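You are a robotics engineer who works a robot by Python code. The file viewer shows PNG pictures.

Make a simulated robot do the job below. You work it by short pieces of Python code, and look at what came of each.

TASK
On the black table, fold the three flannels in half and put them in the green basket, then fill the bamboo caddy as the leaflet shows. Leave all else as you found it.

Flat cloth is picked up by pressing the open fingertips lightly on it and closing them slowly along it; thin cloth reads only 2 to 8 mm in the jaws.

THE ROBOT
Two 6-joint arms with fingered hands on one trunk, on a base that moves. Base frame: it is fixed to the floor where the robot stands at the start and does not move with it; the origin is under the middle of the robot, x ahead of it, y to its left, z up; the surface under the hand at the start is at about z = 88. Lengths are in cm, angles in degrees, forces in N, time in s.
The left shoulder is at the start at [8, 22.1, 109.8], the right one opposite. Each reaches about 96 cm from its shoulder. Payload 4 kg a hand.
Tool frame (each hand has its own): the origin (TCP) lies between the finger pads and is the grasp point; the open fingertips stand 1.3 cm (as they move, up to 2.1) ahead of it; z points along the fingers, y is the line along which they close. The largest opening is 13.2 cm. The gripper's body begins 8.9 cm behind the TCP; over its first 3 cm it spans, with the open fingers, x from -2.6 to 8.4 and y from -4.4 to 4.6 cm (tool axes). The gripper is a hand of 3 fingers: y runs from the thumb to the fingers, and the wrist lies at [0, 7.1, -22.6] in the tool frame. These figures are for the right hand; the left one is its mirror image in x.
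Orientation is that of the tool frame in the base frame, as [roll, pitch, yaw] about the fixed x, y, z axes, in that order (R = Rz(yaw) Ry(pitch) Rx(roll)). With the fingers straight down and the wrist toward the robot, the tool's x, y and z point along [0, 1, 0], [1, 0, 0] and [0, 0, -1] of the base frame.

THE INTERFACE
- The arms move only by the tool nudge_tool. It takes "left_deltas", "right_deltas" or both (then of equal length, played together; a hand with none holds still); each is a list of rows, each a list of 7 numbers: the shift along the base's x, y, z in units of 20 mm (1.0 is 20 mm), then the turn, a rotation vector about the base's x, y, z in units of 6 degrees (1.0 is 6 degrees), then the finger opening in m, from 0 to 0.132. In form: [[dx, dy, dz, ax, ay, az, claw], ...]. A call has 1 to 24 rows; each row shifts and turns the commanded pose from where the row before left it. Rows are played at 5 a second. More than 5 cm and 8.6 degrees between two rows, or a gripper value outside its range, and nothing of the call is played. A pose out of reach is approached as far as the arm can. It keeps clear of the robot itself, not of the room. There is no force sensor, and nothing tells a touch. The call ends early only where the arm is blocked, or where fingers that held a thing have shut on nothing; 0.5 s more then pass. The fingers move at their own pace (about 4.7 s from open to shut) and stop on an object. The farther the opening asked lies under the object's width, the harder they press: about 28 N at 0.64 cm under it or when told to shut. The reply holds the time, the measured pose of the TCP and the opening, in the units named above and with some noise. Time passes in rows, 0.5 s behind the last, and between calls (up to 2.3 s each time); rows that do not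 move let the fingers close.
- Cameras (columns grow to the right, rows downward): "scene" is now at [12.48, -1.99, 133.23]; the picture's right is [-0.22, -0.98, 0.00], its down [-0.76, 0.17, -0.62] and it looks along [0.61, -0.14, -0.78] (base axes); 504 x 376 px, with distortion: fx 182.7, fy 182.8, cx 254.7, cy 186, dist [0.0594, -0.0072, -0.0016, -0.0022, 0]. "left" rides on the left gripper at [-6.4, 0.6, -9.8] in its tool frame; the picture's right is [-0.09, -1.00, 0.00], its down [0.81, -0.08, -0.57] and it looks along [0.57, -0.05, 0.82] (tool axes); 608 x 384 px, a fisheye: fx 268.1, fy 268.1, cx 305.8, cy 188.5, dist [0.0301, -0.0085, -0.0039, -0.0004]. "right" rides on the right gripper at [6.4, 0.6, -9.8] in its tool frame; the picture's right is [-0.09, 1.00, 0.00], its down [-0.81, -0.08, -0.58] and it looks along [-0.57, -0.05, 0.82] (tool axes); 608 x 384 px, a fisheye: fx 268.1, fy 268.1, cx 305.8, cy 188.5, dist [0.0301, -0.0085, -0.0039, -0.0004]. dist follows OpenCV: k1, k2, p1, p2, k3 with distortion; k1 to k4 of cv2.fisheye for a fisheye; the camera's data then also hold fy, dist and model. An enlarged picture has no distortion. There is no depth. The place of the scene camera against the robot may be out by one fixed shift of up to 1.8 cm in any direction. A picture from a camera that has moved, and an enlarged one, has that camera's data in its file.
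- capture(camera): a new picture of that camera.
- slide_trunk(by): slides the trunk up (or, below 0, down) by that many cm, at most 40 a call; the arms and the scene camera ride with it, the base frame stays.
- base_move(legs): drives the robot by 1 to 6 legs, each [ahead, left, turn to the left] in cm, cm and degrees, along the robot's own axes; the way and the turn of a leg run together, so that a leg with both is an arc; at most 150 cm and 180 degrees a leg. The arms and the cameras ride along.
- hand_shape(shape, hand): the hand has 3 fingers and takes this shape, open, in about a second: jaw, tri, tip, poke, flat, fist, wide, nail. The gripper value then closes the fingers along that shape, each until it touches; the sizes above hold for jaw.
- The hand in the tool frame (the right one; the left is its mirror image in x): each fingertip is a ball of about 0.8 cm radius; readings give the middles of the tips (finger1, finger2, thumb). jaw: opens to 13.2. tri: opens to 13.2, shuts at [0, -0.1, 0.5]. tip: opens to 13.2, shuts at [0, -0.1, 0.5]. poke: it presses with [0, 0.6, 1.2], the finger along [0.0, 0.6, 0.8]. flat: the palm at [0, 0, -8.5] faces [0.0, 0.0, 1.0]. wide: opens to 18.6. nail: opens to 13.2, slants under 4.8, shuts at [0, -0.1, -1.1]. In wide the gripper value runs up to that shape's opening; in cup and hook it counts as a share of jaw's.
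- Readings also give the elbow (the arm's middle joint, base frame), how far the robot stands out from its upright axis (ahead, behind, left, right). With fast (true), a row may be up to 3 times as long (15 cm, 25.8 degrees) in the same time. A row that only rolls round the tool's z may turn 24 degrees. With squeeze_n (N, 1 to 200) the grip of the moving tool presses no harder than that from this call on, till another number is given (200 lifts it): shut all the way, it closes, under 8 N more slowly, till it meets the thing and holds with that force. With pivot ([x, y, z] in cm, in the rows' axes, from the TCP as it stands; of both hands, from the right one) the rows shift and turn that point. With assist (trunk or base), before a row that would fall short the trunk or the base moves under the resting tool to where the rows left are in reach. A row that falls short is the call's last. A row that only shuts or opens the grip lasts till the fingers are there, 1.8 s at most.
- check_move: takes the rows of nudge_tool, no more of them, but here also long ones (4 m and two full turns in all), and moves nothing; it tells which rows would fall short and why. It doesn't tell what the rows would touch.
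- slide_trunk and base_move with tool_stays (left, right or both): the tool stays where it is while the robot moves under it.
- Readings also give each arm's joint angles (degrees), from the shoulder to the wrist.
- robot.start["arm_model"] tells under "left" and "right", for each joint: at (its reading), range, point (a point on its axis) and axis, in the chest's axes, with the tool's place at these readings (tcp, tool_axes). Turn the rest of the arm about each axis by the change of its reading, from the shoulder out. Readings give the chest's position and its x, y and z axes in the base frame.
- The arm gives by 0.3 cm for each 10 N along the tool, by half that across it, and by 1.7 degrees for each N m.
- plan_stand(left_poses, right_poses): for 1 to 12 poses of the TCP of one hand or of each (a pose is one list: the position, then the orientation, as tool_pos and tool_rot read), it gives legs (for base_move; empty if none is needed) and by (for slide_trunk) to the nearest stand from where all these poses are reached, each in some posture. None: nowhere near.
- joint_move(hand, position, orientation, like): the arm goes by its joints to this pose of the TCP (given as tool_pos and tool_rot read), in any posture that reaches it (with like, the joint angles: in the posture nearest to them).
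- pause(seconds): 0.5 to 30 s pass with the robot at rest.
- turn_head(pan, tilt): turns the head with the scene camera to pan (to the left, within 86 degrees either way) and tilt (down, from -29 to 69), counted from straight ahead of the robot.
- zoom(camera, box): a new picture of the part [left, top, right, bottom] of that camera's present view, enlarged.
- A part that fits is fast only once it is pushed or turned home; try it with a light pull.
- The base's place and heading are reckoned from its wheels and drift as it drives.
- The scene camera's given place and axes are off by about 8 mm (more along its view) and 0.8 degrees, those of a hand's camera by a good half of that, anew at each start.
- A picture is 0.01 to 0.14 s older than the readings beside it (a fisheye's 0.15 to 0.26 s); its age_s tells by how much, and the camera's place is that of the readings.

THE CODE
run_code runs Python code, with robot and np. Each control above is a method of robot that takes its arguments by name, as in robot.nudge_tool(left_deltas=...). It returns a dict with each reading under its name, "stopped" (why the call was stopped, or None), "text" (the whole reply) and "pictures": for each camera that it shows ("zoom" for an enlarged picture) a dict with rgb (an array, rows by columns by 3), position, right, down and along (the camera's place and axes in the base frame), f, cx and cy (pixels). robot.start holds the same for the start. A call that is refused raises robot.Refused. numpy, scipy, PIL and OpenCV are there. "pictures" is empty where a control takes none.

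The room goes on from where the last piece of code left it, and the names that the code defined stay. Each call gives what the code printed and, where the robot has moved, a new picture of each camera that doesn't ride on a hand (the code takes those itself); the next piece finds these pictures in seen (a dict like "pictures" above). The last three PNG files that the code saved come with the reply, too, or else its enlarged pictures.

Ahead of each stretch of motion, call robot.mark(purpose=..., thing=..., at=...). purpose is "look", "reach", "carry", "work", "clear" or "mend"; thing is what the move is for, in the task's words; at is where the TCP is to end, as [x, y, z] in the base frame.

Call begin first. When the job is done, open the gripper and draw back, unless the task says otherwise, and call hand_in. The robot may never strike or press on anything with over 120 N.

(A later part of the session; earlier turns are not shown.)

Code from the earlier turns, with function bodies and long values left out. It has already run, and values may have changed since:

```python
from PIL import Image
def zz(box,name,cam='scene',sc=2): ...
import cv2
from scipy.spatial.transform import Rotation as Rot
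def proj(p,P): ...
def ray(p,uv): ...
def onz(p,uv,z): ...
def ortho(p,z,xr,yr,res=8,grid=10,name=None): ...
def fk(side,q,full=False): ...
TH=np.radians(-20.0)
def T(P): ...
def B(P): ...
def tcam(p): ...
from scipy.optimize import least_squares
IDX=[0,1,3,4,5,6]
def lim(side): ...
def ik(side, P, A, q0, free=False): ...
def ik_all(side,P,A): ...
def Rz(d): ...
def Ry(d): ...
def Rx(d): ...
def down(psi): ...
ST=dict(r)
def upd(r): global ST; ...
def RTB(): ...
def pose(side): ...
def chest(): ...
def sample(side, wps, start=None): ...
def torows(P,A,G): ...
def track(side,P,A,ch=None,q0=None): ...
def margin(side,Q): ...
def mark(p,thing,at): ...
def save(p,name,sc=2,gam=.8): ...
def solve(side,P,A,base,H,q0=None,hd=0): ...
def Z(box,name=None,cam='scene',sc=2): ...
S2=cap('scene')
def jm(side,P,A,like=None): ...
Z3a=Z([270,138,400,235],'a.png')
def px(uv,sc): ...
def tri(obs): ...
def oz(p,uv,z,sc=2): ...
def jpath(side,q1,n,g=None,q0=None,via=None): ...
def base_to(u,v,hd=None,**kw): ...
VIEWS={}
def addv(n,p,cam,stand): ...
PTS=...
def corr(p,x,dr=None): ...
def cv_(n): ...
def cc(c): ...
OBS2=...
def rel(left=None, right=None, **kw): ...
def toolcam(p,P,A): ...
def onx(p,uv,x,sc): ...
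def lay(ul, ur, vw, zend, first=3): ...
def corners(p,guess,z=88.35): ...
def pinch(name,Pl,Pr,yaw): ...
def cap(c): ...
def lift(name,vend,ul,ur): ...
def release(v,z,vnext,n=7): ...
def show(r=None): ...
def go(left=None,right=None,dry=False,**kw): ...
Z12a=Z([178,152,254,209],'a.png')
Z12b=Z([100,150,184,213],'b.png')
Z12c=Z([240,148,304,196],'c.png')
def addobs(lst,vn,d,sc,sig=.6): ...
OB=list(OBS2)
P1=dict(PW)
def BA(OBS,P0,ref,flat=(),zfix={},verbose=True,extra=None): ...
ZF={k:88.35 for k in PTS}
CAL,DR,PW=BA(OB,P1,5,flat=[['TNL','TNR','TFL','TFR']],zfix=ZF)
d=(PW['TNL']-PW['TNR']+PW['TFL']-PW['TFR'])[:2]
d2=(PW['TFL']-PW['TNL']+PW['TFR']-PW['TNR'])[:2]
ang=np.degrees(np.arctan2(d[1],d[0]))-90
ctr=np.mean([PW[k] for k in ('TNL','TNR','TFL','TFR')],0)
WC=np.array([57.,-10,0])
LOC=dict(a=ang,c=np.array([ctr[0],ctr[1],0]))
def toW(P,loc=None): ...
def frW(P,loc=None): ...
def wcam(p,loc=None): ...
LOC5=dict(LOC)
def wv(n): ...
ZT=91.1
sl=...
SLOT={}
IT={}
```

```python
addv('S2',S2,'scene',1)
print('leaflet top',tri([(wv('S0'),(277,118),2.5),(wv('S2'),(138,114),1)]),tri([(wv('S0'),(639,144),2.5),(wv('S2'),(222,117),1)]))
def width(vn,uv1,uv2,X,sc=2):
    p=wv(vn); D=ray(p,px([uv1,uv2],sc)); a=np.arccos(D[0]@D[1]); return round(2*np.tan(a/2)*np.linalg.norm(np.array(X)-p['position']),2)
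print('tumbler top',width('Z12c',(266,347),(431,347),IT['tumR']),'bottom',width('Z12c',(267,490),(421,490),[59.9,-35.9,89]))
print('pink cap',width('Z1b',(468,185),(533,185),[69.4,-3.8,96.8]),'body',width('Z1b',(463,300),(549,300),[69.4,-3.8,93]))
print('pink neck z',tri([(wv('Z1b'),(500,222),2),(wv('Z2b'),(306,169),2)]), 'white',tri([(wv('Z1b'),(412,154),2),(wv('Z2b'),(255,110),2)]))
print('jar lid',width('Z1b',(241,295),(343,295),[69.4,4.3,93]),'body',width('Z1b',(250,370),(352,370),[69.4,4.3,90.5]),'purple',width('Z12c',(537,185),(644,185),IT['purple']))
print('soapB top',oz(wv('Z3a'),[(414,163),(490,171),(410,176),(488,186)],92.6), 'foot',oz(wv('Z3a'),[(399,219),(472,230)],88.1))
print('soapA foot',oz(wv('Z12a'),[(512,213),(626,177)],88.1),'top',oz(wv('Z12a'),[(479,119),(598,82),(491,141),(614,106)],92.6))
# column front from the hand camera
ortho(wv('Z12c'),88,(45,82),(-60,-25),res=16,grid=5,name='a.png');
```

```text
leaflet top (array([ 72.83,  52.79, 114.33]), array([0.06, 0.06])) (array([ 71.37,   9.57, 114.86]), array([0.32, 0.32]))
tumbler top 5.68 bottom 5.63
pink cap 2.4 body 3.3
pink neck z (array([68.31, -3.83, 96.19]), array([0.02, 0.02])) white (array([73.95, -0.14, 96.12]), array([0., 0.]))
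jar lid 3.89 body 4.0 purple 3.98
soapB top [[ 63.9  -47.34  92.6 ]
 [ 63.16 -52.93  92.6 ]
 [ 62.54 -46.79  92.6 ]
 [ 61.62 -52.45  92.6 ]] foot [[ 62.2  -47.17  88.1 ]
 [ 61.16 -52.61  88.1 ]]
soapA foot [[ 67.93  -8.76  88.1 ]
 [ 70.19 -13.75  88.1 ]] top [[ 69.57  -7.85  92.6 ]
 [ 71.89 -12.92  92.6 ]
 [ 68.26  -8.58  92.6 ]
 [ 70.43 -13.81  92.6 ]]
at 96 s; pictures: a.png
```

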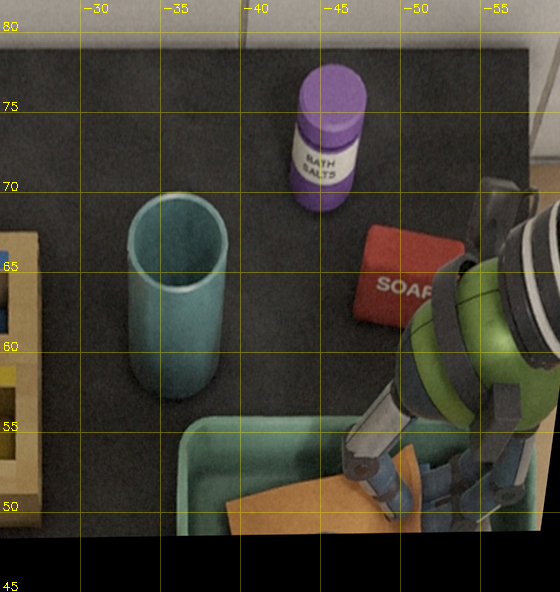

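```python
def RWB(): return Rz(np.degrees(TH)+LOC['a'])
def Wp(Pb): return toW(T(np.array(Pb,float)))
def Bp(Pw): return B(frW(Pw))
def pose(side): return Wp(ST[side+'_tool_pos']), RWB().T@Rot.from_euler('xyz',ST[side+'_tool_rot'],degrees=True).as_matrix()
def chest(): return Wp(ST['chest position']), RWB().T@np.array(ST['chest axes']).T
def basepose():
    b=ST['robot x, y, heading']; return Wp([b[0],b[1],0])[:2], b[2]-np.degrees(TH)-LOC['a']
def _show(r=None):
    if r is not None and r.get('stopped'): print('STOPPED',r['stopped']); print(r['text'][:400])
    for sd in ('left','right'):
        P,A=pose(sd); print(sd,P,'psi',round(np.degrees(np.arctan2(A[1,1],A[0,1])),1),'z',A[:,2],'open',ST[sd+'_opening'],'q',np.round(ST[sd+'_joint angles']).astype(int)[IDX].tolist())
    p,h=basepose(); print('base',p,round(h,1),'H',ST['chest position'][2],'t',ST['time'])
def torows(P,A,G):
    rows=[];R=RWB()
    for i in range(1,len(P)):
        d=R@(P[i]-P[i-1]); w=R@Rot.from_matrix(A[i]@A[i-1].T).as_rotvec(degrees=True)
        assert np.linalg.norm(d)<4.99,('step',i,np.linalg.norm(d)); assert np.linalg.norm(w)<8.58,('turn',i,np.linalg.norm(w))
        rows.append([*(d/2).tolist(),*(w/6).tolist(),float(min(G[i],13.2)/100)])
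    return rows
def mark(p,thing,at): robot.mark(purpose=p,thing=thing,at=[round(float(x),1) for x in Bp(at)])
def base_to(u,v,hd=None,**kw):
    p,h=basepose(); d=np.array([u,v])-p; dh=0 if hd is None else hd-h
    if abs(dh)<1e-6: leg=Rz(-h)[:2,:2]@d
    else:
        a=np.radians(dh); M=np.array([[np.sin(a),-(1-np.cos(a))],[1-np.cos(a),np.sin(a)]])/a
        leg=np.linalg.solve(M,Rz(-h)[:2,:2]@d)
    r=upd(robot.base_move(legs=[[float(leg[0]),float(leg[1]),float(dh)]],**kw)); show(r); return r
def jm(side,P,A,like=None):
    kw={} if like is None else dict(like=[float(x) for x in like])
    r=upd(robot.joint_move(hand=side,position=[float(x) for x in Bp(P)],orientation=Rot.from_matrix(RWB()@A).as_euler('xyz',degrees=True).tolist(),**kw)); show(r); return r
def cw(c): return wcam(corr(cap(c),CAL[c]))
def zw(box,cam='scene',name=None,sc=2): return wcam(corr(Z(box,name,cam,sc),CAL[cam]))
# scene model
KIND=dict(orange='b',white='b',blue='b',pink='b',green='b',tumL='t',tumR='t',yellow='j',purple='j',soapA='s',soapB='s')
OBJ={k:np.array([IT[k][0],IT[k][1],88.,0]) for k in IT}
OBJ['soapA']=np.array([70.05,-10.8,88,-24.5]); OBJ['soapB']=np.array([62.8,-49.9,88,9.])
OBJ['soapA'][3]=24.5; OBJ['soapB'][3]=-9.
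def dcyl(P,c,r,z0,z1):
    a=np.linalg.norm(P[:,:2]-c[:2],axis=1)-r; b=np.maximum(z0-P[:,2],P[:,2]-z1)
    return np.hypot(np.maximum(a,0),np.maximum(b,0))+np.minimum(np.maximum(a,b),0)
def dbox(P,c,h,R=np.eye(3)):
    q=np.abs((P-c)@R)-h; return np.linalg.norm(np.maximum(q,0),axis=1)+np.minimum(q.max(1),0)
def dobj(P,k):
    o=OBJ[k]; t=KIND[k]
    if t=='b': return np.minimum(dcyl(P,o,1.65,o[2],o[2]+8.0),dcyl(P,o,1.2,o[2],o[2]+9.75))
    if t=='t': return dcyl(P,o,2.8,o[2],o[2]+8.45)
    if t=='j': return dcyl(P,o,1.95,o[2],o[2]+5.6)
    return dbox(P,o[:3]+[0,0,2.3],np.array([1.18,2.88,2.3]),Rz(o[3]))
def dscene(P,skip=()):
    D={k:dobj(P,k) for k in OBJ if k not in skip}
    D['wall']=79-P[:,0]; D['table']=dbox(P,np.array([48.5,-2.5,86.5]),np.array([30.5,55.5,1.5]))
    D['caddy']=dbox(P,np.array([57,-10,89.55]),np.array([7.85,17.6,1.55]))
    D['basket']=dbox(P,np.array([37.7,-46.5,90.5]),np.array([15,10.5,2.6]))
    D['leaflet']=dbox(P,np.array([64.7,31.3,101.3]),np.array([.3,21.5,15.4]),Ry(29.7))
    D['refill']=dbox(P,np.array([66,-71,95]),np.array([7,9,15]))
    return D
def handpts(side,g):
    t=g/2+.8; dip=np.interp(t,[.9,3.3,7.4],[2.2,3.9,5.95]); pip=np.interp(t,[.9,3.3,7.4],[3.5,4.6,5.0]); S=[]
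    for x,s,e in ((1.2,1,0),(-1.2,1,0),(0,-1,.4)):
        ch=np.array([[x,s*t,.45,.85],[x,s*(dip+e*.5),-1.95,1.05],[x,s*(pip+e),-4.8,1.2],[x,s*(2.8+e),-8.3,1.25]])
        for i in range(3):
            for f in (0,.33,.66): S.append(ch[i]*(1-f)+ch[i+1]*f)
    for y in (-1.8,0,1.9):
        for z in (-11,-13): S.append([0,y,z,2.9])
    sx=1 if side=='right' else -1
    S+= [[6.6*sx,.6,-10.6,2.1],[4*sx,.6,-12,1.6],[0,1.2,-15,4.3],[0,3.5,-18,4.2],[0,7.1,-22.6,6.5]]
    return np.array(S)
def clear(side,P,A,g,skip=(),elbow=None,held=None):
    S=handpts(side,g); X=S[:,:3]@A.T+P; r=S[:,3]
    if elbow is not None:
        f=np.linspace(0,1,7)[1:,None]; X=np.r_[X,X[-1]*(1-f)+elbow*f]; r=np.r_[r,np.full(6,5.5)]
    return {k:float((d-r).min()) for k,d in dscene(X,skip).items()}
def low(d,th=1.5): return {k:round(v,1) for k,v in d.items() if v<th}
def ori(psi,fwd=0,lean=0): return Ry(-fwd)@Rx(lean)@down(psi)   # fwd: fingers tip toward the wall
def solveW(side,P,A,base,H,hd=0,q0=None):
    C=Rz(hd); c=np.array([base[0],base[1],H])+C@[.6,0,0]
    q,e=ik(side,C.T@(np.array(P,float)-c),C.T@A,q0,free=True); return q,e,(fk(side,q,True)[2]@C.T+c)[3]
qin=[0,40,0,60,-35,-85,-100]; qout=[0,20,0,80,38,-85,110]
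jobs=[('tumR','right',(59.9,-35.9,95.5),ori(-90)),('T1','right',(60.6,3.4,96),ori(-90)),('T1up','right',(60.6,3.4,101),ori(-90)),
('tumL','left',(50.8,29.4,95.5),ori(-90)),('tumLup','left',(45,20,101),ori(-100)),('T2','left',(53.4,3.4,96),ori(-100)),
('white','left',(74.9,-.2,97.3),ori(-90,10)),('whiteup','left',(74,-.2,102),ori(-90,10)),('wslot','left',(60.6,-8.3,97.8),Rz(-85)@ori(-90,10)),
('orange','left',(50.6,40.3,95),ori(-120)),('blue','left',(49.9,18.5,95),ori(-35)),('blueup','left',(49.9,18.5,99.5),ori(-35)),('bslot','left',(60.7,-23.9,95.5),ori(-198)),
('green','left',(51.9,12.5,95),ori(-35)),('gslot','left',(60.7,-13.5,95.5),ori(-190)),('pink','left',(69.4,-3.8,97),ori(-70)),('pslot','left',(60.6,-18.7,97.5),ori(-195)),
('soapA','left',(70,-10.8,92),ori(-155.5)),('S1','left',(53.4,-4.4,92.5),ori(-180)),('yellow','left',(69.4,4.3,93),ori(-110)),('yslot','left',(53.4,-24.1,93.5),ori(-110))]
for base,H in (((0,-7),140),((0,-7),146),((2,-12),143)):
    print(base,H)
    for n,sd,P,A in jobs:
        q,e,el=solveW(sd,P,A,base,H,0,qin if sd=='left' else qout); print('  ',n,q[IDX].round(0),'' if e<.05 else 'ERR %.1f'%e,'' if margin(sd,q).min()>2 else 'LIM')
```

```text
(0, -7) 140
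   tumR [  15.   27.   86.   44. -117.   94.]  LIM
   T1 [-26.  35.  74.  35. -89. 121.]  
   T1up [-26.  37.  78.  35. -94. 125.]  
   tumL [  10.   12.  108.  -41. -107. -117.]  
   tumLup [  -3.    6.  126.  -46. -118. -124.]  LIM
   T2 [ -23.   19.   99.  -46. -119. -100.]  LIM
   white [-20.  53.  42. -41. -99. -72.]  
   whiteup [ -20.   51.   53.  -42. -106.  -78.]  
   wslot [ -24.   22.   97.  -11.  -80. -149.]  
   orange [  26.   12.  107.  -21.  -85. -151.]  
   blue [  -1.   18.   99.  -39. -145.  -61.]  LIM
   blueup [  -1.   21.  103.  -46. -150.  -70.]  LIM
   bslot [ -39.   35.   72.  -14.  -70. -159.]  
   green [  -8.   21.   94.  -33. -147.  -50.]  LIM
   gslot [ -31.   26.   87.  -14.  -75. -160.]  
   pink [ -22.   60.   28.  -31. -114.  -54.]  LIM
   pslot [ -35.   31.   82.  -13.  -76. -161.]  
   soapA [ -28.   42.   54.  -32.  -72. -124.]  
   S1 [ -27.   10.  106.  -17.  -79. -155.]  
   yellow [-17.  39.  60. -40. -95. -99.]  
   yslot [ -47.   43.   55.  -38. -113.  -74.]  LIM
(0, -7) 146
   tumR [  15.   25.   79.   41. -110.   87.]  
   T1 [-26.  33.  66.  36. -81. 116.]  
   T1up [-26.  34.  72.  35. -87. 121.]  
   tumL [  10.    9.  101.  -40. -100. -111.]  
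   tumLup [  -3.    1.  121.  -43. -110. -116.]  
   T2 [ -23.   16.   93.  -43. -113.  -93.]  
   white [-20.  56.  25. -40. -89. -63.]  
   whiteup [-20.  50.  45. -41. -99. -72.]  
   wslot [ -24.   19.   91.  -12.  -71. -147.]  
   orange [  26.    9.  100.  -22.  -76. -147.]  
   blue [  -1.   15.   92.  -32. -137.  -53.]  LIM
   blueup [  -1.   17.   97.  -37. -143.  -59.]  LIM
   bslot [ -39.   34.   64.  -15.  -61. -156.]  
   green [  -8.   19.   87.  -27. -139.  -43.]  LIM
   gslot [ -31.   24.   80.  -14.  -67. -158.]  
   pink [ -22.   63.   12.  -29. -101.  -47.] ERR 0.8 
   pslot [ -35.   29.   76.  -14.  -67. -159.]  
   soapA [ -28.   43.   41.  -35.  -62. -118.]  
   S1 [ -27.    8.   98.  -18.  -70. -152.]  
   yellow [-17.  40.  49. -40. -87. -92.]  
   yslot [ -47.   44.   44.  -36. -105.  -67.]  
(2, -12) 143
   tumR [  10.   21.   90.   43. -112.   96.]  
   T1 [-31.  35.  68.  34. -81. 123.]  
   T1up [-31.  36.  74.  33. -87. 127.]  
   tumL [  17.    9.  106.  -39.  -99. -119.]  
   tumLup [   5.    1.  127.  -41. -110. -126.]  
   T2 [ -18.   12.  104.  -44. -114. -101.]  LIM
   white [-16.  44.  54. -41. -99. -77.]  
   whiteup [ -16.   43.   63.  -43. -105.  -82.]  
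   wslot [ -19.   15.  102.   -8.  -77. -153.]  
   orange [  33.   11.  103.  -17.  -78. -155.]  
   blue [   6.   14.   99.  -39. -139.  -65.]  LIM
   blueup [   6.   16.  104.  -45. -144.  -72.]  LIM
   bslot [ -36.   27.   81.  -12.  -70. -162.]  
   green [  -2.   16.   96.  -35. -142.  -55.]  LIM
   gslot [ -27.   19.   93.  -11.  -74. -163.]  
   pink [ -18.   48.   46.  -34. -117.  -61.]  LIM
   pslot [ -32.   23.   90.  -11.  -75. -164.]  
   soapA [ -24.   33.   64.  -31.  -71. -128.]  
   S1 [ -22.    3.  109.  -14.  -75. -159.]  
   yellow [ -12.   33.   66.  -40.  -92. -102.]  
   yslot [ -45.   32.   68.  -40. -114.  -77.]  LIM
at 96 s; pictures: none, as the robot has not moved
```

```python
jobs=[('tumR','right',(59.9,-35.9,95.5),ori(-110),qout,7.5),('tumR','right',(58,-30,101),ori(-105),qout,5.6),('T1','right',(60.6,3.4,96),ori(-90),qout,6.5),
('tumL','left',(50.8,29.4,95.5),ori(110),qout,7.5),('tumL','left',(45,22,101),ori(110),qout,5.6),('T2','left',(53.4,3.4,96),ori(90),qout,6.5),
('orange','left',(50.6,40.3,97.3),ori(140),qout,4),('oslot','left',(60.6,-3,98),ori(105),qout,3),
('white','left',(74.9,-.2,97.3),ori(-90,14),qin,4),('white','left',(74,-.2,102),ori(-90,14),qin,2.4),('wslot','left',(60.6,-8.3,97.8),Rz(-85)@ori(-90,14),qin,3),
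('blue','left',(49.9,18.5,97.3),ori(-80),qin,4),('bslot','left',(60.7,-23.9,98),ori(80),qout,3),
('green','left',(51.9,12.5,97.3),ori(90),qout,4),('gslot','left',(60.7,-13.5,98),ori(-105),qin,3),('gslot','left',(60.7,-13.5,102),ori(-105),qin,3),
('pink','right',(69.4,-3.8,97.3),ori(-90,8),qout,4),('pslot','right',(60.6,-18.7,98),Rz(180)@ori(-90,8),qin,3),
('soapA','left',(70,-10.8,92),ori(-155.5),qin,4),('S1','left',(53.4,-4.4,92.5),ori(-180),qin,3)]
for base,H in (((1,-10),149.8),((1,-10),146)):
    print(base,H)
    for n,sd,P,A,q0,g in jobs:
        q,e,el=solveW(sd,P,A,base,H,0,q0); print('  ',n,q[IDX].round(0),'' if e<.05 else 'ERR %.1f'%e,'' if margin(sd,q).min()>2 else 'LIM',low(clear(sd,np.array(P),A,g,skip=(n,),elbow=el)) if H>149 else '')
```

```text
(1, -10) 149.8
   tumR [ 12.  18.  83.  40. -94. 103.]   {}
   tumR [   6.   16.   95.   40. -100.  111.]   {}
   T1 [-29.  34.  58.  36. -74. 114.]   {'leaflet': 1.4}
   tumL [  32.   12.   91.   41. -107.   90.]   {}
   tumL [  27.    1.  114.   44. -113.  102.]  LIM {}
   T2 [  -2.   10.   95.   41. -100.  101.]   {}
   orange [ 42.  17.  87.  40. -96. 105.]   {}
   oslot [ -9.  19.  85.  36. -86. 118.]   {}
   white [-18.  46.  38. -42. -87. -64.]   {}
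   white [-18.  42.  53. -42. -95. -71.]   {}
   wslot [ -20.   13.   92.   -6.  -64. -150.]   {}
   blue [  -1.    6.  101.  -42. -110.  -94.]   {'green': 0.9}
   bslot [-29.  37.  56.  38. -81. 107.]   {}
   green [  10.    9.   98.   42. -109.   94.]   {'blue': 0.8}
   gslot [ -33.   35.   59.  -39. -105.  -79.]   {}
   gslot [ -33.   35.   66.  -41. -110.  -83.]   {}
   pink [-20.  39.  52.  37. -72. 102.]   {}
   pslot [ -21.   33.   63.  -38. -114.  -83.]  LIM {}
   soapA [ -25.   39.   42.  -35.  -59. -117.]   {'caddy': 1.3}
   S1 [ -24.    4.   97.  -17.  -64. -153.]   {'caddy': 0.1}
(1, -10) 146
   tumR [ 12.  18.  89.  40. -98. 107.]   
   tumR [   6.   17.   99.   41. -105.  115.]   
   T1 [-29.  34.  64.  35. -79. 118.]   
   tumL [  32.   13.   96.   43. -112.   94.]   
   tumL [  27.    3.  118.   46. -118.  107.]  LIM 
   T2 [  -2.   11.  100.   42. -105.  105.]   
   orange [  42.   18.   92.   40. -101.  109.]   
   oslot [ -9.  20.  90.  36. -91. 121.]   
   white [-18.  44.  48. -42. -93. -69.]   
   white [ -18.   42.   59.  -43. -100.  -75.]   
   wslot [ -20.   15.   97.   -6.  -70. -150.]   
   blue [  -1.    8.  106.  -44. -115.  -98.]  LIM 
   bslot [-29.  37.  62.  38. -86. 111.]   
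   green [  10.   10.  103.   44. -114.   98.]  LIM 
   gslot [ -33.   35.   65.  -40. -110.  -83.]   
   gslot [ -33.   36.   70.  -42. -115.  -87.]  LIM 
   pink [-20.  39.  59.  35. -77. 106.]   
   pslot [ -21.   33.   68.  -40. -119.  -87.]  LIM 
   soapA [ -25.   38.   52.  -33.  -65. -122.]   
   S1 [ -24.    4.  102.  -16.  -70. -155.]
at 96 s; pictures: none, as the robot has not moved
```

```python
def plan(side,w,skip=(),th=1.5,start=None,q0=None,quiet=False):
    P,A,G=sample(side,w,start) if isinstance(w,list) else w
    c,C=chest(); Q=track(side,P,A,q0=q0); worst={}
    for p,a,g,q in zip(P,A,G,Q):
        el=C@fk(side,q,True)[2][3]+c
        for k,v in clear(side,p,a,max(g,HELDW.get(side,0)),skip,el).items(): worst[k]=min(worst.get(k,99),v)
    d=np.linalg.norm(np.diff(P,axis=0),axis=1).max(); t=max(Rot.from_matrix(A[i+1]@A[i].T).magnitude() for i in range(len(A)-1))
    print(side,'rows',len(P)-1,'step %.1f turn %.1f'%(d,np.degrees(t)),'margins',margin(side,Q).round(0),'dq',np.abs(np.diff(Q,axis=0)).max().round(0),'clear',low(worst,th))
    return Q
HELDW={}
show()
b0,h0=basepose(); b1=np.array([1,-10.])
def pre(P,psi): # pose now that rides to (P,psi) with the base
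    d=Rz(h0)@(np.array(P,float)-[*b1,0]); return d+[*b0,0],ori(psi+h0)
PL,AL=pose('left');PR,AR=pose('right')
l1,al1=pre([47,21,102],115); r1,ar1=pre([52,-36,103],-110); print(l1,r1)
wl=[(2,PL,AL,1.6),(4,PL+[0,-.1,.4],AL,3.4),(3,PL+[-.5,2,4.8],AL,4.4),(6,[25,-26,100],ori(98),6),(11,l1,al1,7.6)]
wr=[(2,PR,AR,1.6),(4,PR+[0,-.2,.4],AR,3.2),(3,PR+[0,0,4.8],AR,4.4),(6,r1,ar1,6.5),(11,r1,ar1,7.6)]
plan('left',wl);plan('right',wr)
go(left=wl,right=wr,dry=True)
```

```text
left [ 27.94 -50.49  92.32] psi 91.6 z [ 0. -0. -1.] open 1.13 q [-56, 27, 64, 33, -67, 121]
right [ 47.99 -49.91  92.3 ] psi -88.0 z [-0.01  0.15 -0.99] open 1.43 q [29, 19, 74, 48, -100, 85]
base [-17.05 -34.36] 20.4 H 149.77 t 96.4
[ 15.28  10.71 102.  ] [ 39.81 -40.99 103.  ]
left rows 26 step 4.6 turn 3.4 margins [ 51.  66.  30. 121.   5.  46.] dq 6.0 clear {'basket': -2.1}
right rows 26 step 3.2 turn 1.5 margins [ 78.  75.  38. 114.   8.  60.] dq 6.0 clear {'basket': -2.3}
left margins [ 51.  66.  30. 121.   5.  46.] end [  25.    3.    0.  113.   43. -110.  108.] maxstep 6.0
right margins [ 78.  75.  38. 114.   8.  60.] end [  14.    9.    0.  109.   42. -107.  112.] maxstep 6.0
every row is in reach
at 96 s; pictures: scene
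```

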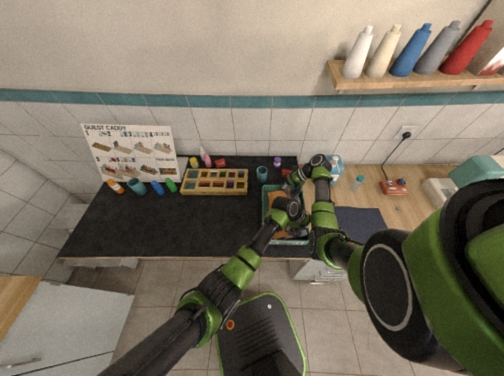

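```python
mark('clear','orange flannel',r1)
r=go(left=wl,right=wr)
R13=cw('right');save(R13,'b.png',1.7); Z([235,170,335,245],'c.png');
```

```text
left [ 15.24  10.69 102.01] psi 135.8 z [-0.   -0.01 -1.  ] open 7.57 q [24, 3, 114, 43, -110, 109]
right [ 39.82 -40.9  103.03] psi -89.7 z [ 0.  0. -1.] open 7.52 q [14, 8, 109, 42, -107, 112]
base [-17.05 -34.36] 20.4 H 149.77 t 104.2
at 104 s; pictures: scene, b.png, c.png
```

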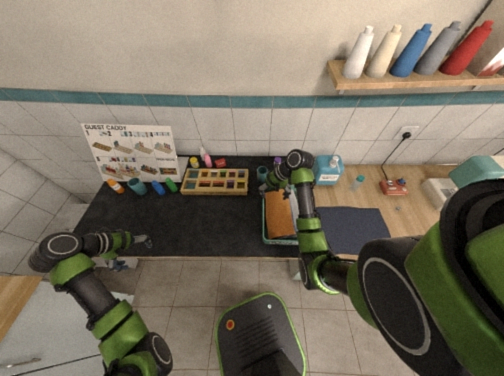

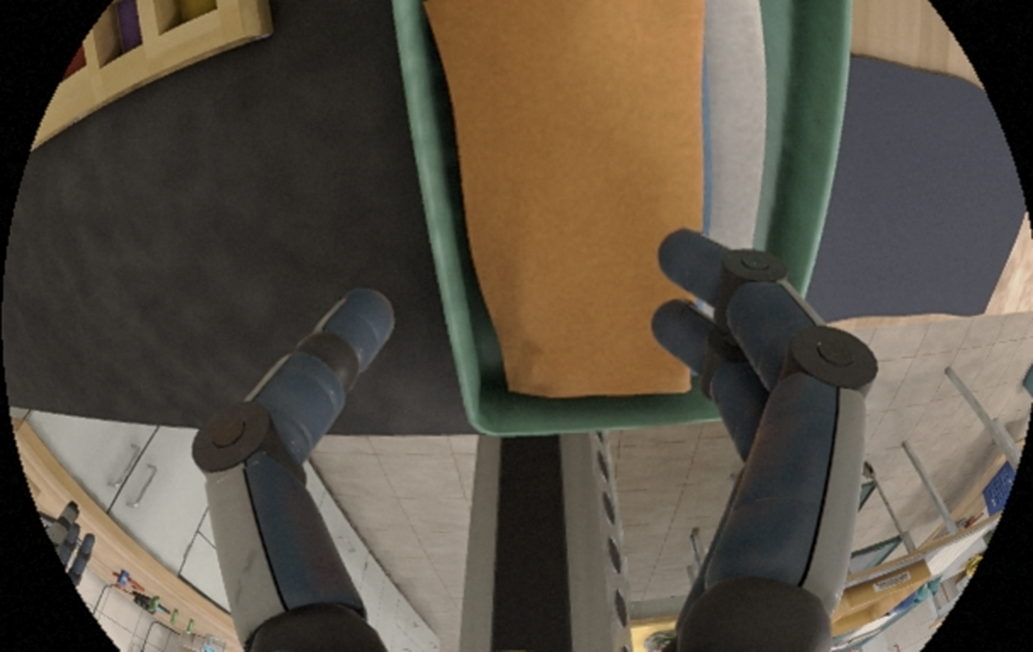

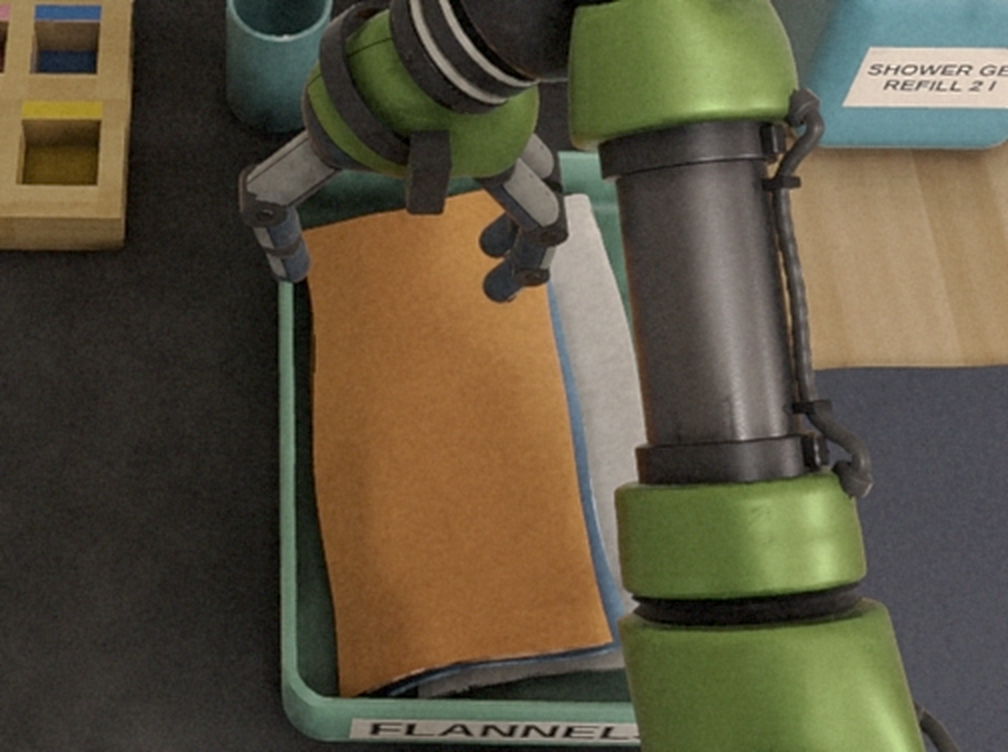

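```python
mark('reach','tumblers',[52,-36,103])
r=base_to(1,-10,0)
r=upd(robot.turn_head(pan=0,tilt=55))
S14=cw('scene'); print(proj(S14,[[57,-10,91],[50,40,92],[70,-45,92]]))
def zat(P,half,cam='scene',name=None,sc=2):
    p=cw(cam); uv=proj(p,P)[0]; d=np.linalg.norm(np.array(P)-p['position']); h,w=p['rgb'].shape[:2]
    hw=max(half/d*p['f'],w/12); hh=hw*h/w
    x0=np.clip(uv[0]-hw,0,w-2*hw); y0=np.clip(uv[1]-hh,0,h-2*hh)
    return zw([x0,y0,x0+2*hw,y0+2*hh],cam,name,sc)
Z14=zat([60,-10,91],21,name='a.png')
L14=cw('left');R14=cw('right');save(L14,'b.png',1.7);save(R14,'c.png',1.7)
```

```text
left [ 46.44  20.52 102.03] psi 115.6 z [-0. -0. -1.] open 7.57 q [24, 3, 114, 43, -110, 109]
right [ 51.68 -36.35 103.06] psi -109.9 z [ 0. -0. -1.] open 7.52 q [14, 8, 109, 42, -107, 112]
base [  0.82 -10.84] 0.1 H 149.77 t 107.1
[[255.24 208.43]
 [148.36 219.98]
 [321.32 186.58]]
at 108 s; pictures: scene, a.png, b.png, c.png
```

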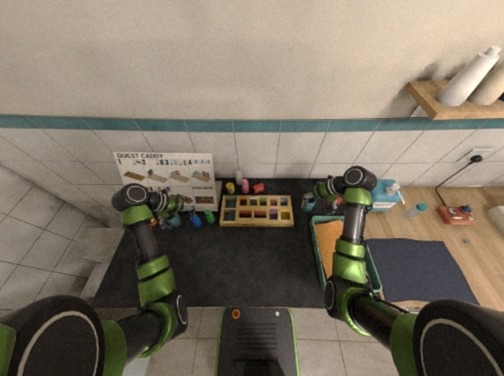

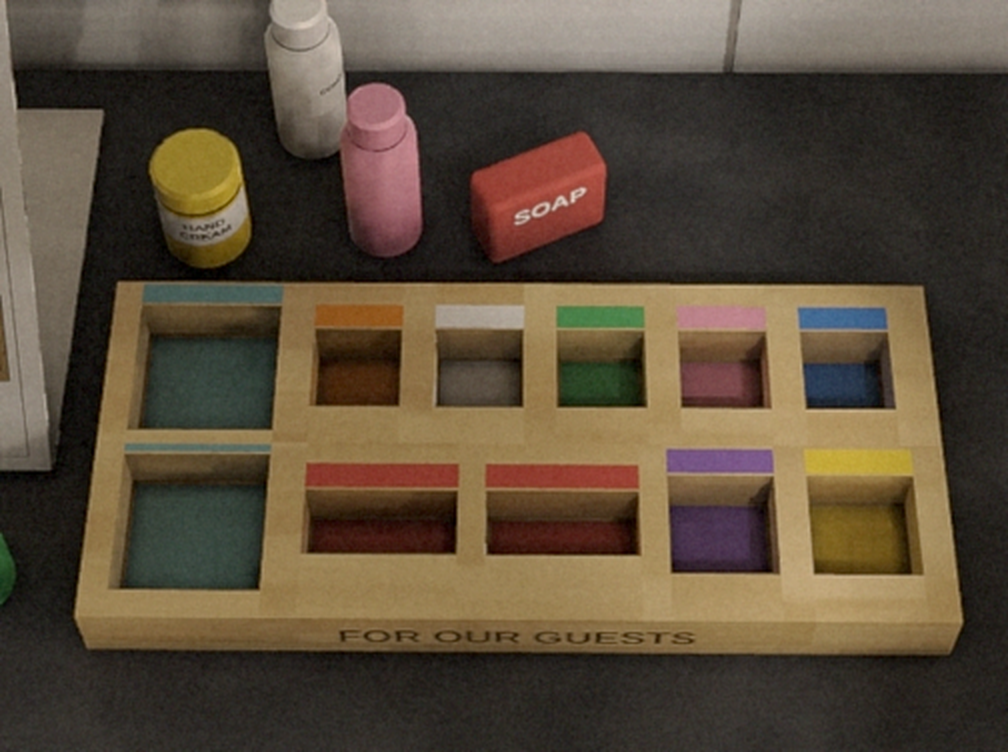

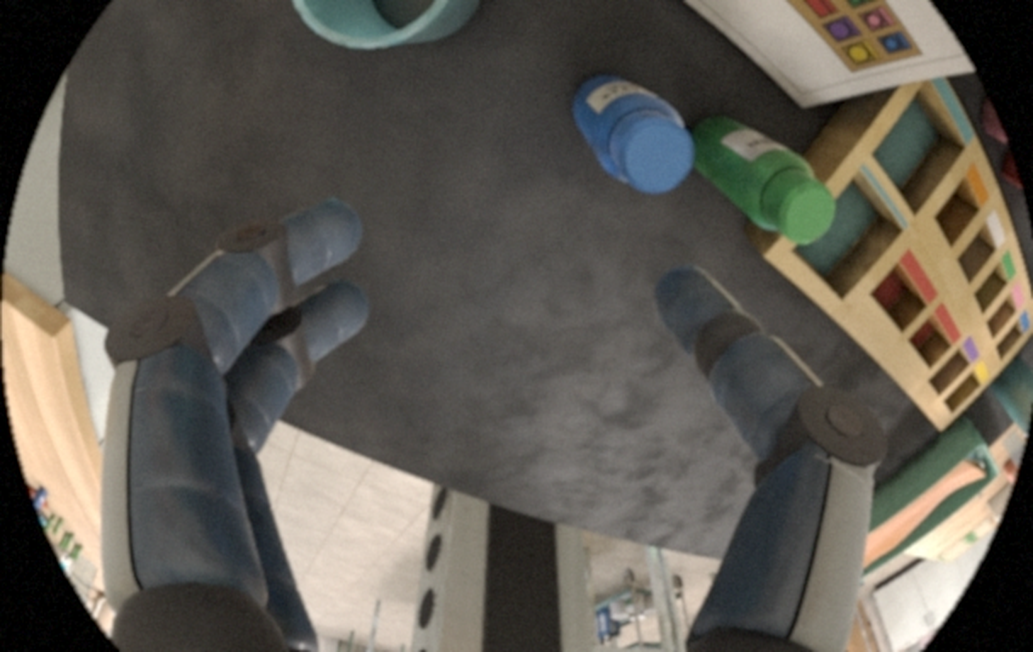

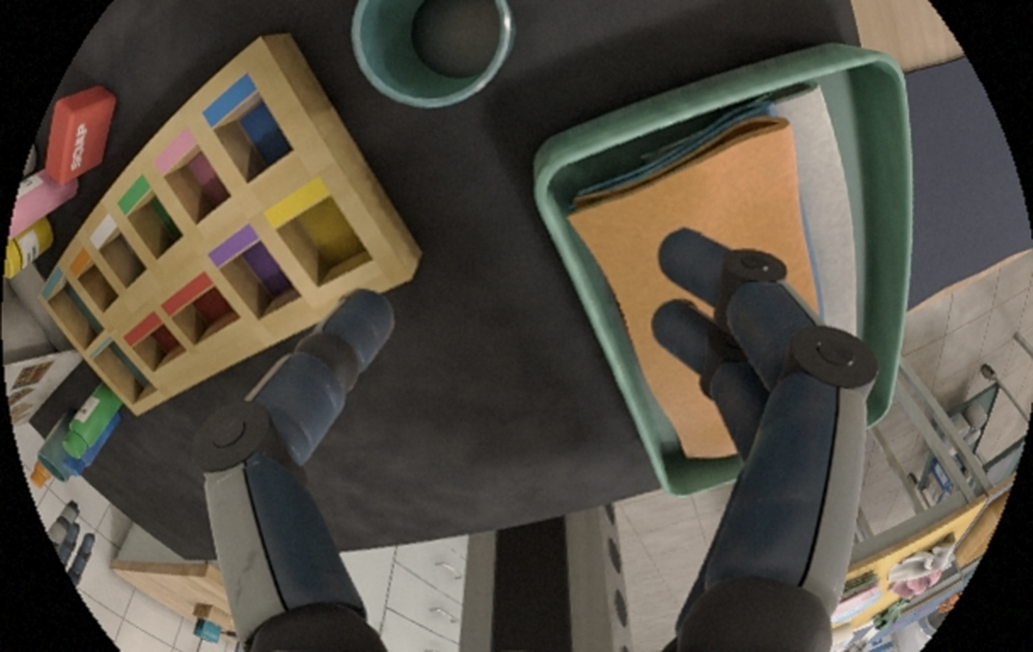

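```python
from scipy.ndimage import map_coordinates, gaussian_filter
SLOT={'T1':(60.65,3.43,6.15,6.15),'T2':(53.4,3.43,6.15,6.15),'orange':(60.65,-3.05,3.83,3.83),'white':(60.65,-8.28,3.83,3.83),'green':(60.65,-13.5,3.83,3.83),'pink':(60.65,-18.73,3.83,3.83),'blue':(60.65,-23.95,3.83,3.83),
'S1':(53.4,-4.38,2.97,6.35),'S2':(53.4,-11.77,2.97,6.35),'purple':(53.4,-18.32,4.4,4.4),'yellow':(53.4,-24.08,4.4,4.4)}
def caddy_edges(step=.7):
    E=[]
    def seg(a,b,n,tag):
        a=np.array(a);b=np.array(b);L=np.linalg.norm(b-a);k=max(int(L/step),1)
        for f in (np.arange(k)+.5)/k:
            if min(f,1-f)*L>.25: E.append(([*(a+(b-a)*f),ZT],[*n,0],tag))
    u0,u1,v0,v1=49.17,64.83,-27.62,7.62
    seg((u0,v0),(u0,v1),(-1,0),'o');seg((u1,v0),(u1,v1),(1,0),'o');seg((u0,v0),(u1,v0),(0,-1),'o');seg((u0,v1),(u1,v1),(0,1),'o')
    for k,(u,v,du,dv) in SLOT.items():
        a,b,c,d=u-du/2,u+du/2,v-dv/2,v+dv/2
        seg((a,c),(a,d),(1,0),'h');seg((b,c),(b,d),(-1,0),'s');seg((a,c),(b,c),(0,1),'h');seg((a,d),(b,d),(0,-1),'h')
        if k not in('T1','T2'):
            seg((b+1,c),(b+1,d),(1,0),'s');seg((b,c),(b+1,c),(0,1),'s');seg((b,d),(b+1,d),(0,1),'s')
    return np.array([e[0] for e in E]),np.array([e[1] for e in E],float),np.array([e[2] for e in E])
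CE=caddy_edges()
def search(p,X,N,rng,thr=4.,sig=.8,Tg=None):
    # returns found pixel, image normal, ok, pixel per cm
    if '_lab' not in p:
        lab=cv2.cvtColor((255*(p['rgb']/255.)**.7).astype(np.uint8),cv2.COLOR_RGB2LAB).astype(np.float32); lab[...,1:]*=1.6
        p['_lab']=gaussian_filter(lab,(sig,sig,0))
    lab=p['_lab']; uv=proj(p,X); dn=(proj(p,X+.05*N)-uv)/.05
    if Tg is None: Tg=np.cross(N,[0,0,1.])
    t=proj(p,X+.05*Tg)-uv; t/=np.linalg.norm(t,axis=1,keepdims=True)+1e-9; n=np.c_[-t[:,1],t[:,0]]; k=(dn*n).sum(1); n*=np.sign(k)[:,None]; k=np.abs(k)
    s=np.linspace(-1,1,41)[None]*np.maximum(rng*k,1.5)[:,None]; g=0
    def smp(o,w): 
        Q=uv[:,None]+(s+o)[...,None]*n[:,None]+w*t[:,None]
        return np.stack([map_coordinates(lab[...,c],[Q[...,1],Q[...,0]],order=1,mode='nearest') for c in range(3)],-1)
    g=np.linalg.norm(sum(smp(.6,w)-smp(-.6,w) for w in (-1,0,1))/3.6,axis=-1)
    i=g.argmax(1); ar=np.arange(len(X)); h,w=lab.shape[:2]
    ok=(i>0)&(i<40)&(g[ar,i]>thr)&(uv[:,0]>3)&(uv[:,0]<w-4)&(uv[:,1]>3)&(uv[:,1]<h-4)
    return uv+s[ar,i][:,None]*n,n,ok,k
def caddy_obs(p,rng,sh=np.zeros(4),mink=4):
    X,N,tag=CE; X=(X-WC)@Rz(sh[2]).T+WC+[sh[0],sh[1],sh[3]]; N=N@Rz(sh[2]).T
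    facing=((p['position']-X)*N).sum(1)>0
    uv,n,ok,k=search(p,X,N,rng); ok&=((tag=='s')|~facing)&(k>mink)
    return np.where(ok)[0],uv[ok],n[ok],k[ok]
def fit_caddy(p,rngs=(.9,.5,.25),sh=None,dz=False,name=None,sc=2):
    sh=np.zeros(4) if sh is None else np.array(sh,float)
    for rng in rngs:
        i,uv,n,k=caddy_obs(p,rng,sh)
        def f(x): return np.r_[((proj(p,(CE[0][i]-WC)@Rz(x[2]).T+WC+[x[0],x[1],x[3]])-uv)*n).sum(1)/k,x[3]*(.1 if dz else 100),x[2]*.03]
        s=least_squares(f,sh,loss='cauchy',f_scale=rng/5); sh=s.x
    e=f(sh)[:-2]
    if name:
        im=cv2.resize((255*(p['rgb']/255.)**.8).astype(np.uint8),None,fx=sc,fy=sc,interpolation=cv2.INTER_CUBIC)
        for q in proj(p,(CE[0]-WC)@Rz(sh[2]).T+WC+[sh[0],sh[1],sh[3]]): cv2.circle(im,tuple(np.round((q+.5)*sc-.5).astype(int).tolist()),1,(255,0,255),-1)
        Image.fromarray(im).save(name)
    return sh,int((np.abs(e)<.08).sum()),len(e)
print(fit_caddy(wv('Z12a')))
sh,a,b=fit_caddy(Z14,name='a.png');print(sh,a,b)
print(fit_caddy(R14,sh=sh,name='c.png',sc=1.7)); print(fit_caddy(L14,sh=sh,name='b.png',sc=1.7))
```

```text
(array([0.05, 0.05, 0.08, 0.  ]), 264, 348)
[-0.12 -0.64  0.36 -0.  ] 280 366
(array([-0.48, -0.07,  0.55,  0.  ]), 173, 296)
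(array([ 0.41, -0.93,  0.44,  0.  ]), 146, 255)
at 108 s; pictures: a.png, c.png, b.png
```

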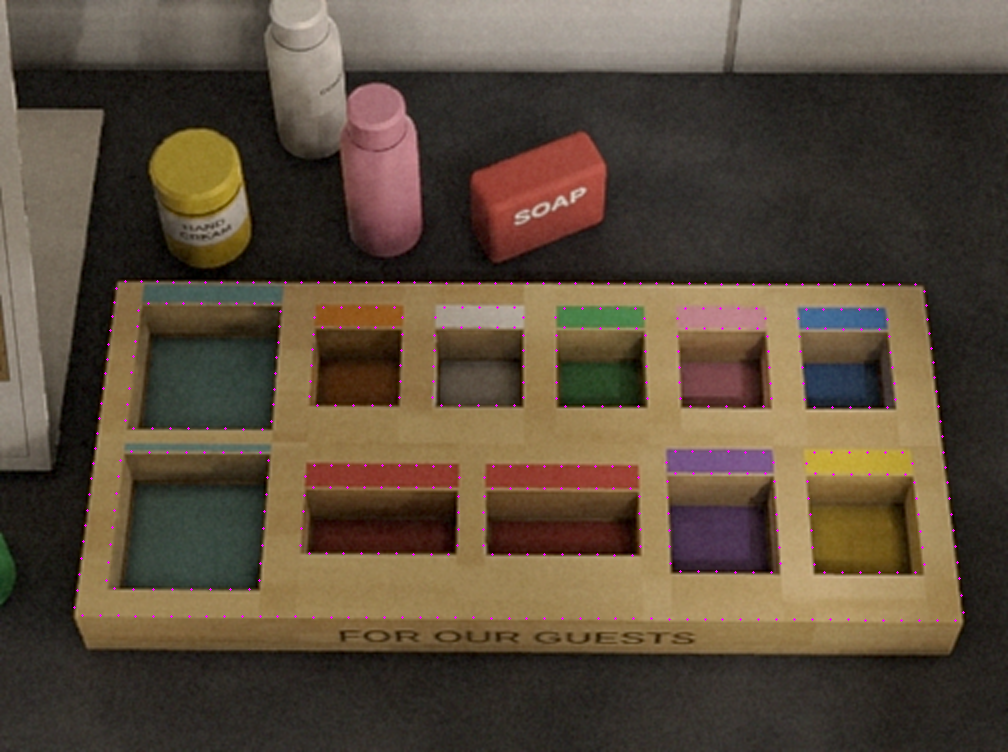

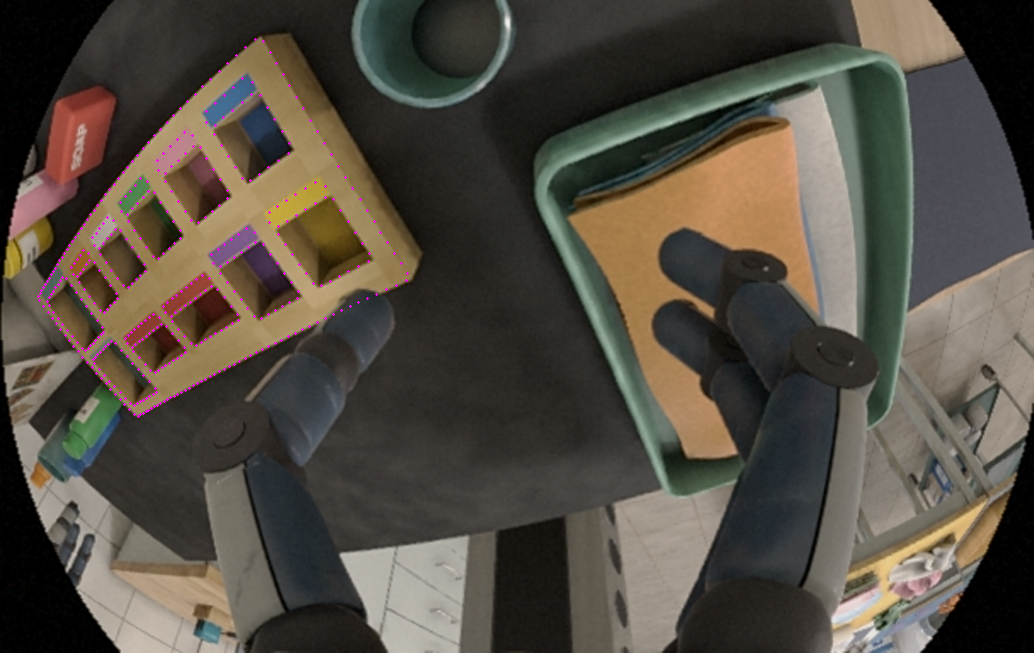

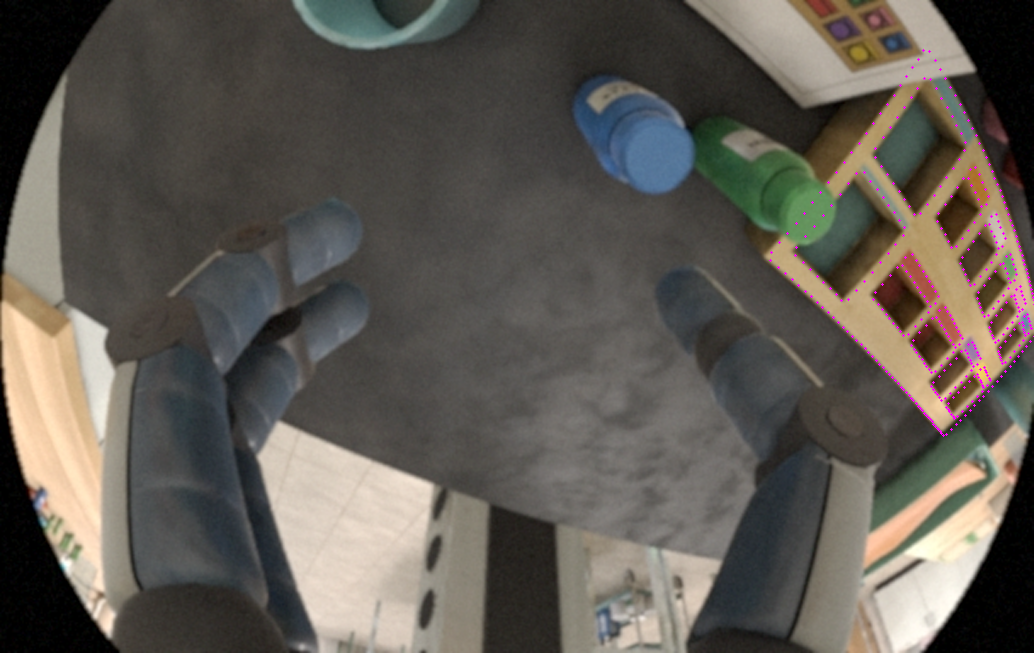

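```python
def poseT(side): return T(ST[side+'_tool_pos']), RTB().T@Rot.from_euler('xyz',ST[side+'_tool_rot'],degrees=True).as_matrix()
NOM={}
for sd in ('left','right'):
    p=cap(sd); addv(sd[0].upper()+'14',p,sd,6); NOM[sd]=toolcam(p,*poseT(sd)); print({k:np.round(NOM[sd][k],3).tolist() for k in ('position','right','along')})
addv('Z14',Z([213,172,297,235]),'scene',6)
print(ST['left_fingertips'],ST['right_fingertips'])
TIPV={'R5':[[1.2,3.29,.48],[-1.2,3.28,.5],[0,-3.4,.38]],'L5':[[-1.2,3.32,.5],[1.2,3.28,.52],[0,-3.37,.41]],'R6':[[1.2,3.0,.49],[-1.2,3.03,.48],[0,-3.03,.41]],'L6':[[-1.2,2.98,.55],[1.2,3.01,.58],[0,-3.1,.44]],
'R3':[[1.2,7.43,.46],[-1.2,7.43,.5],[0,-7.48,.39]],'R14':ST['right_fingertips'],'L14':ST['left_fingertips']}
def tipcam(vn,cal): q=dict(NOM[VIEWS[vn][1]]); q['rgb']=VIEWS[vn][0]['rgb']; return corr(q,cal)
def tip_model(c,cam,r,angs):
    d=c-cam['position']; d=d/np.linalg.norm(d)
    ax=np.array([0,-np.sign(c[1])*.5 if abs(c[1])<6 else np.sign(c[1])*.4,.87]); e1=ax-(ax@d)*d; e1/=np.linalg.norm(e1); e2=np.cross(d,e1)
    N=np.cos(angs)[:,None]*e1+np.sin(angs)[:,None]*e2; return c+r*N,N,np.cross(N,d)
ANG=np.radians(np.linspace(-70,70,15)); TOB=[]; ims=[]
for vn,tips in TIPV.items():
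    cam=tipcam(vn,CAL[VIEWS[vn][1]]*(1 if vn[0]=='R' else .5)); im=cv2.resize((255*(cam['rgb']/255.)**.7).astype(np.uint8),None,fx=2,fy=2,interpolation=cv2.INTER_CUBIC)
    for c in np.array(tips):
        c0=c.copy(); 
        for rng in (.45,.25,.15):
            X,N,Tg=tip_model(c0,cam,.82,ANG); uv,n,ok,k=search(cam,X,N,rng,thr=2.5,Tg=Tg)
            if ok.sum()<6: break
            f=lambda x:np.r_[((proj(cam,X[ok]+x)-uv[ok])*n[ok]).sum(1)/k[ok],x*.05]
            s=least_squares(f,np.zeros(3),loss='cauchy',f_scale=.04); c0=c0+s.x; e=f(s.x)[:-3]
        good=np.where(ok)[0][np.abs(e)<.06] if ok.sum()>=6 else []
        if len(good)>=9:
            TOB.append((vn,c,ANG[good],uv[good],n[good]))
            for q in uv[good]: cv2.circle(im,tuple(np.round((q+.5)*2-.5).astype(int).tolist()),1,(255,0,255),-1)
    ims.append(im[200:470,200:1000])
Image.fromarray(np.concatenate(ims[:4])).save('a.png');Image.fromarray(np.concatenate(ims[4:])).save('b.png');print([(t[0],len(t[2])) for t in TOB])
```

```text
{'position': [-6.314, 0.588, -9.884], 'right': [-0.094, -0.996, -0.001], 'along': [0.574, -0.055, 0.817]}
{'position': [6.348, 0.507, -9.729], 'right': [-0.091, 0.996, -0.003], 'along': [-0.574, -0.05, 0.817]}
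[[-1.22, 4.61, 0.49], [1.22, 4.58, 0.48], [0.0, -4.72, 0.39]] [[1.21, 4.56, 0.53], [-1.19, 4.43, 0.51], [-0.01, -4.73, 0.4]]
[('R5', 12), ('R5', 9), ('R5', 15), ('L5', 14), ('L5', 15), ('L5', 13), ('R6', 10), ('R6', 15), ('L6', 15), ('L6', 14), ('L6', 15), ('R3', 15), ('R3', 9), ('R14', 15), ('R14', 15), ('R14', 15), ('L14', 13), ('L14', 14), ('L14', 15)]
at 108 s; pictures: a.png, b.png
```

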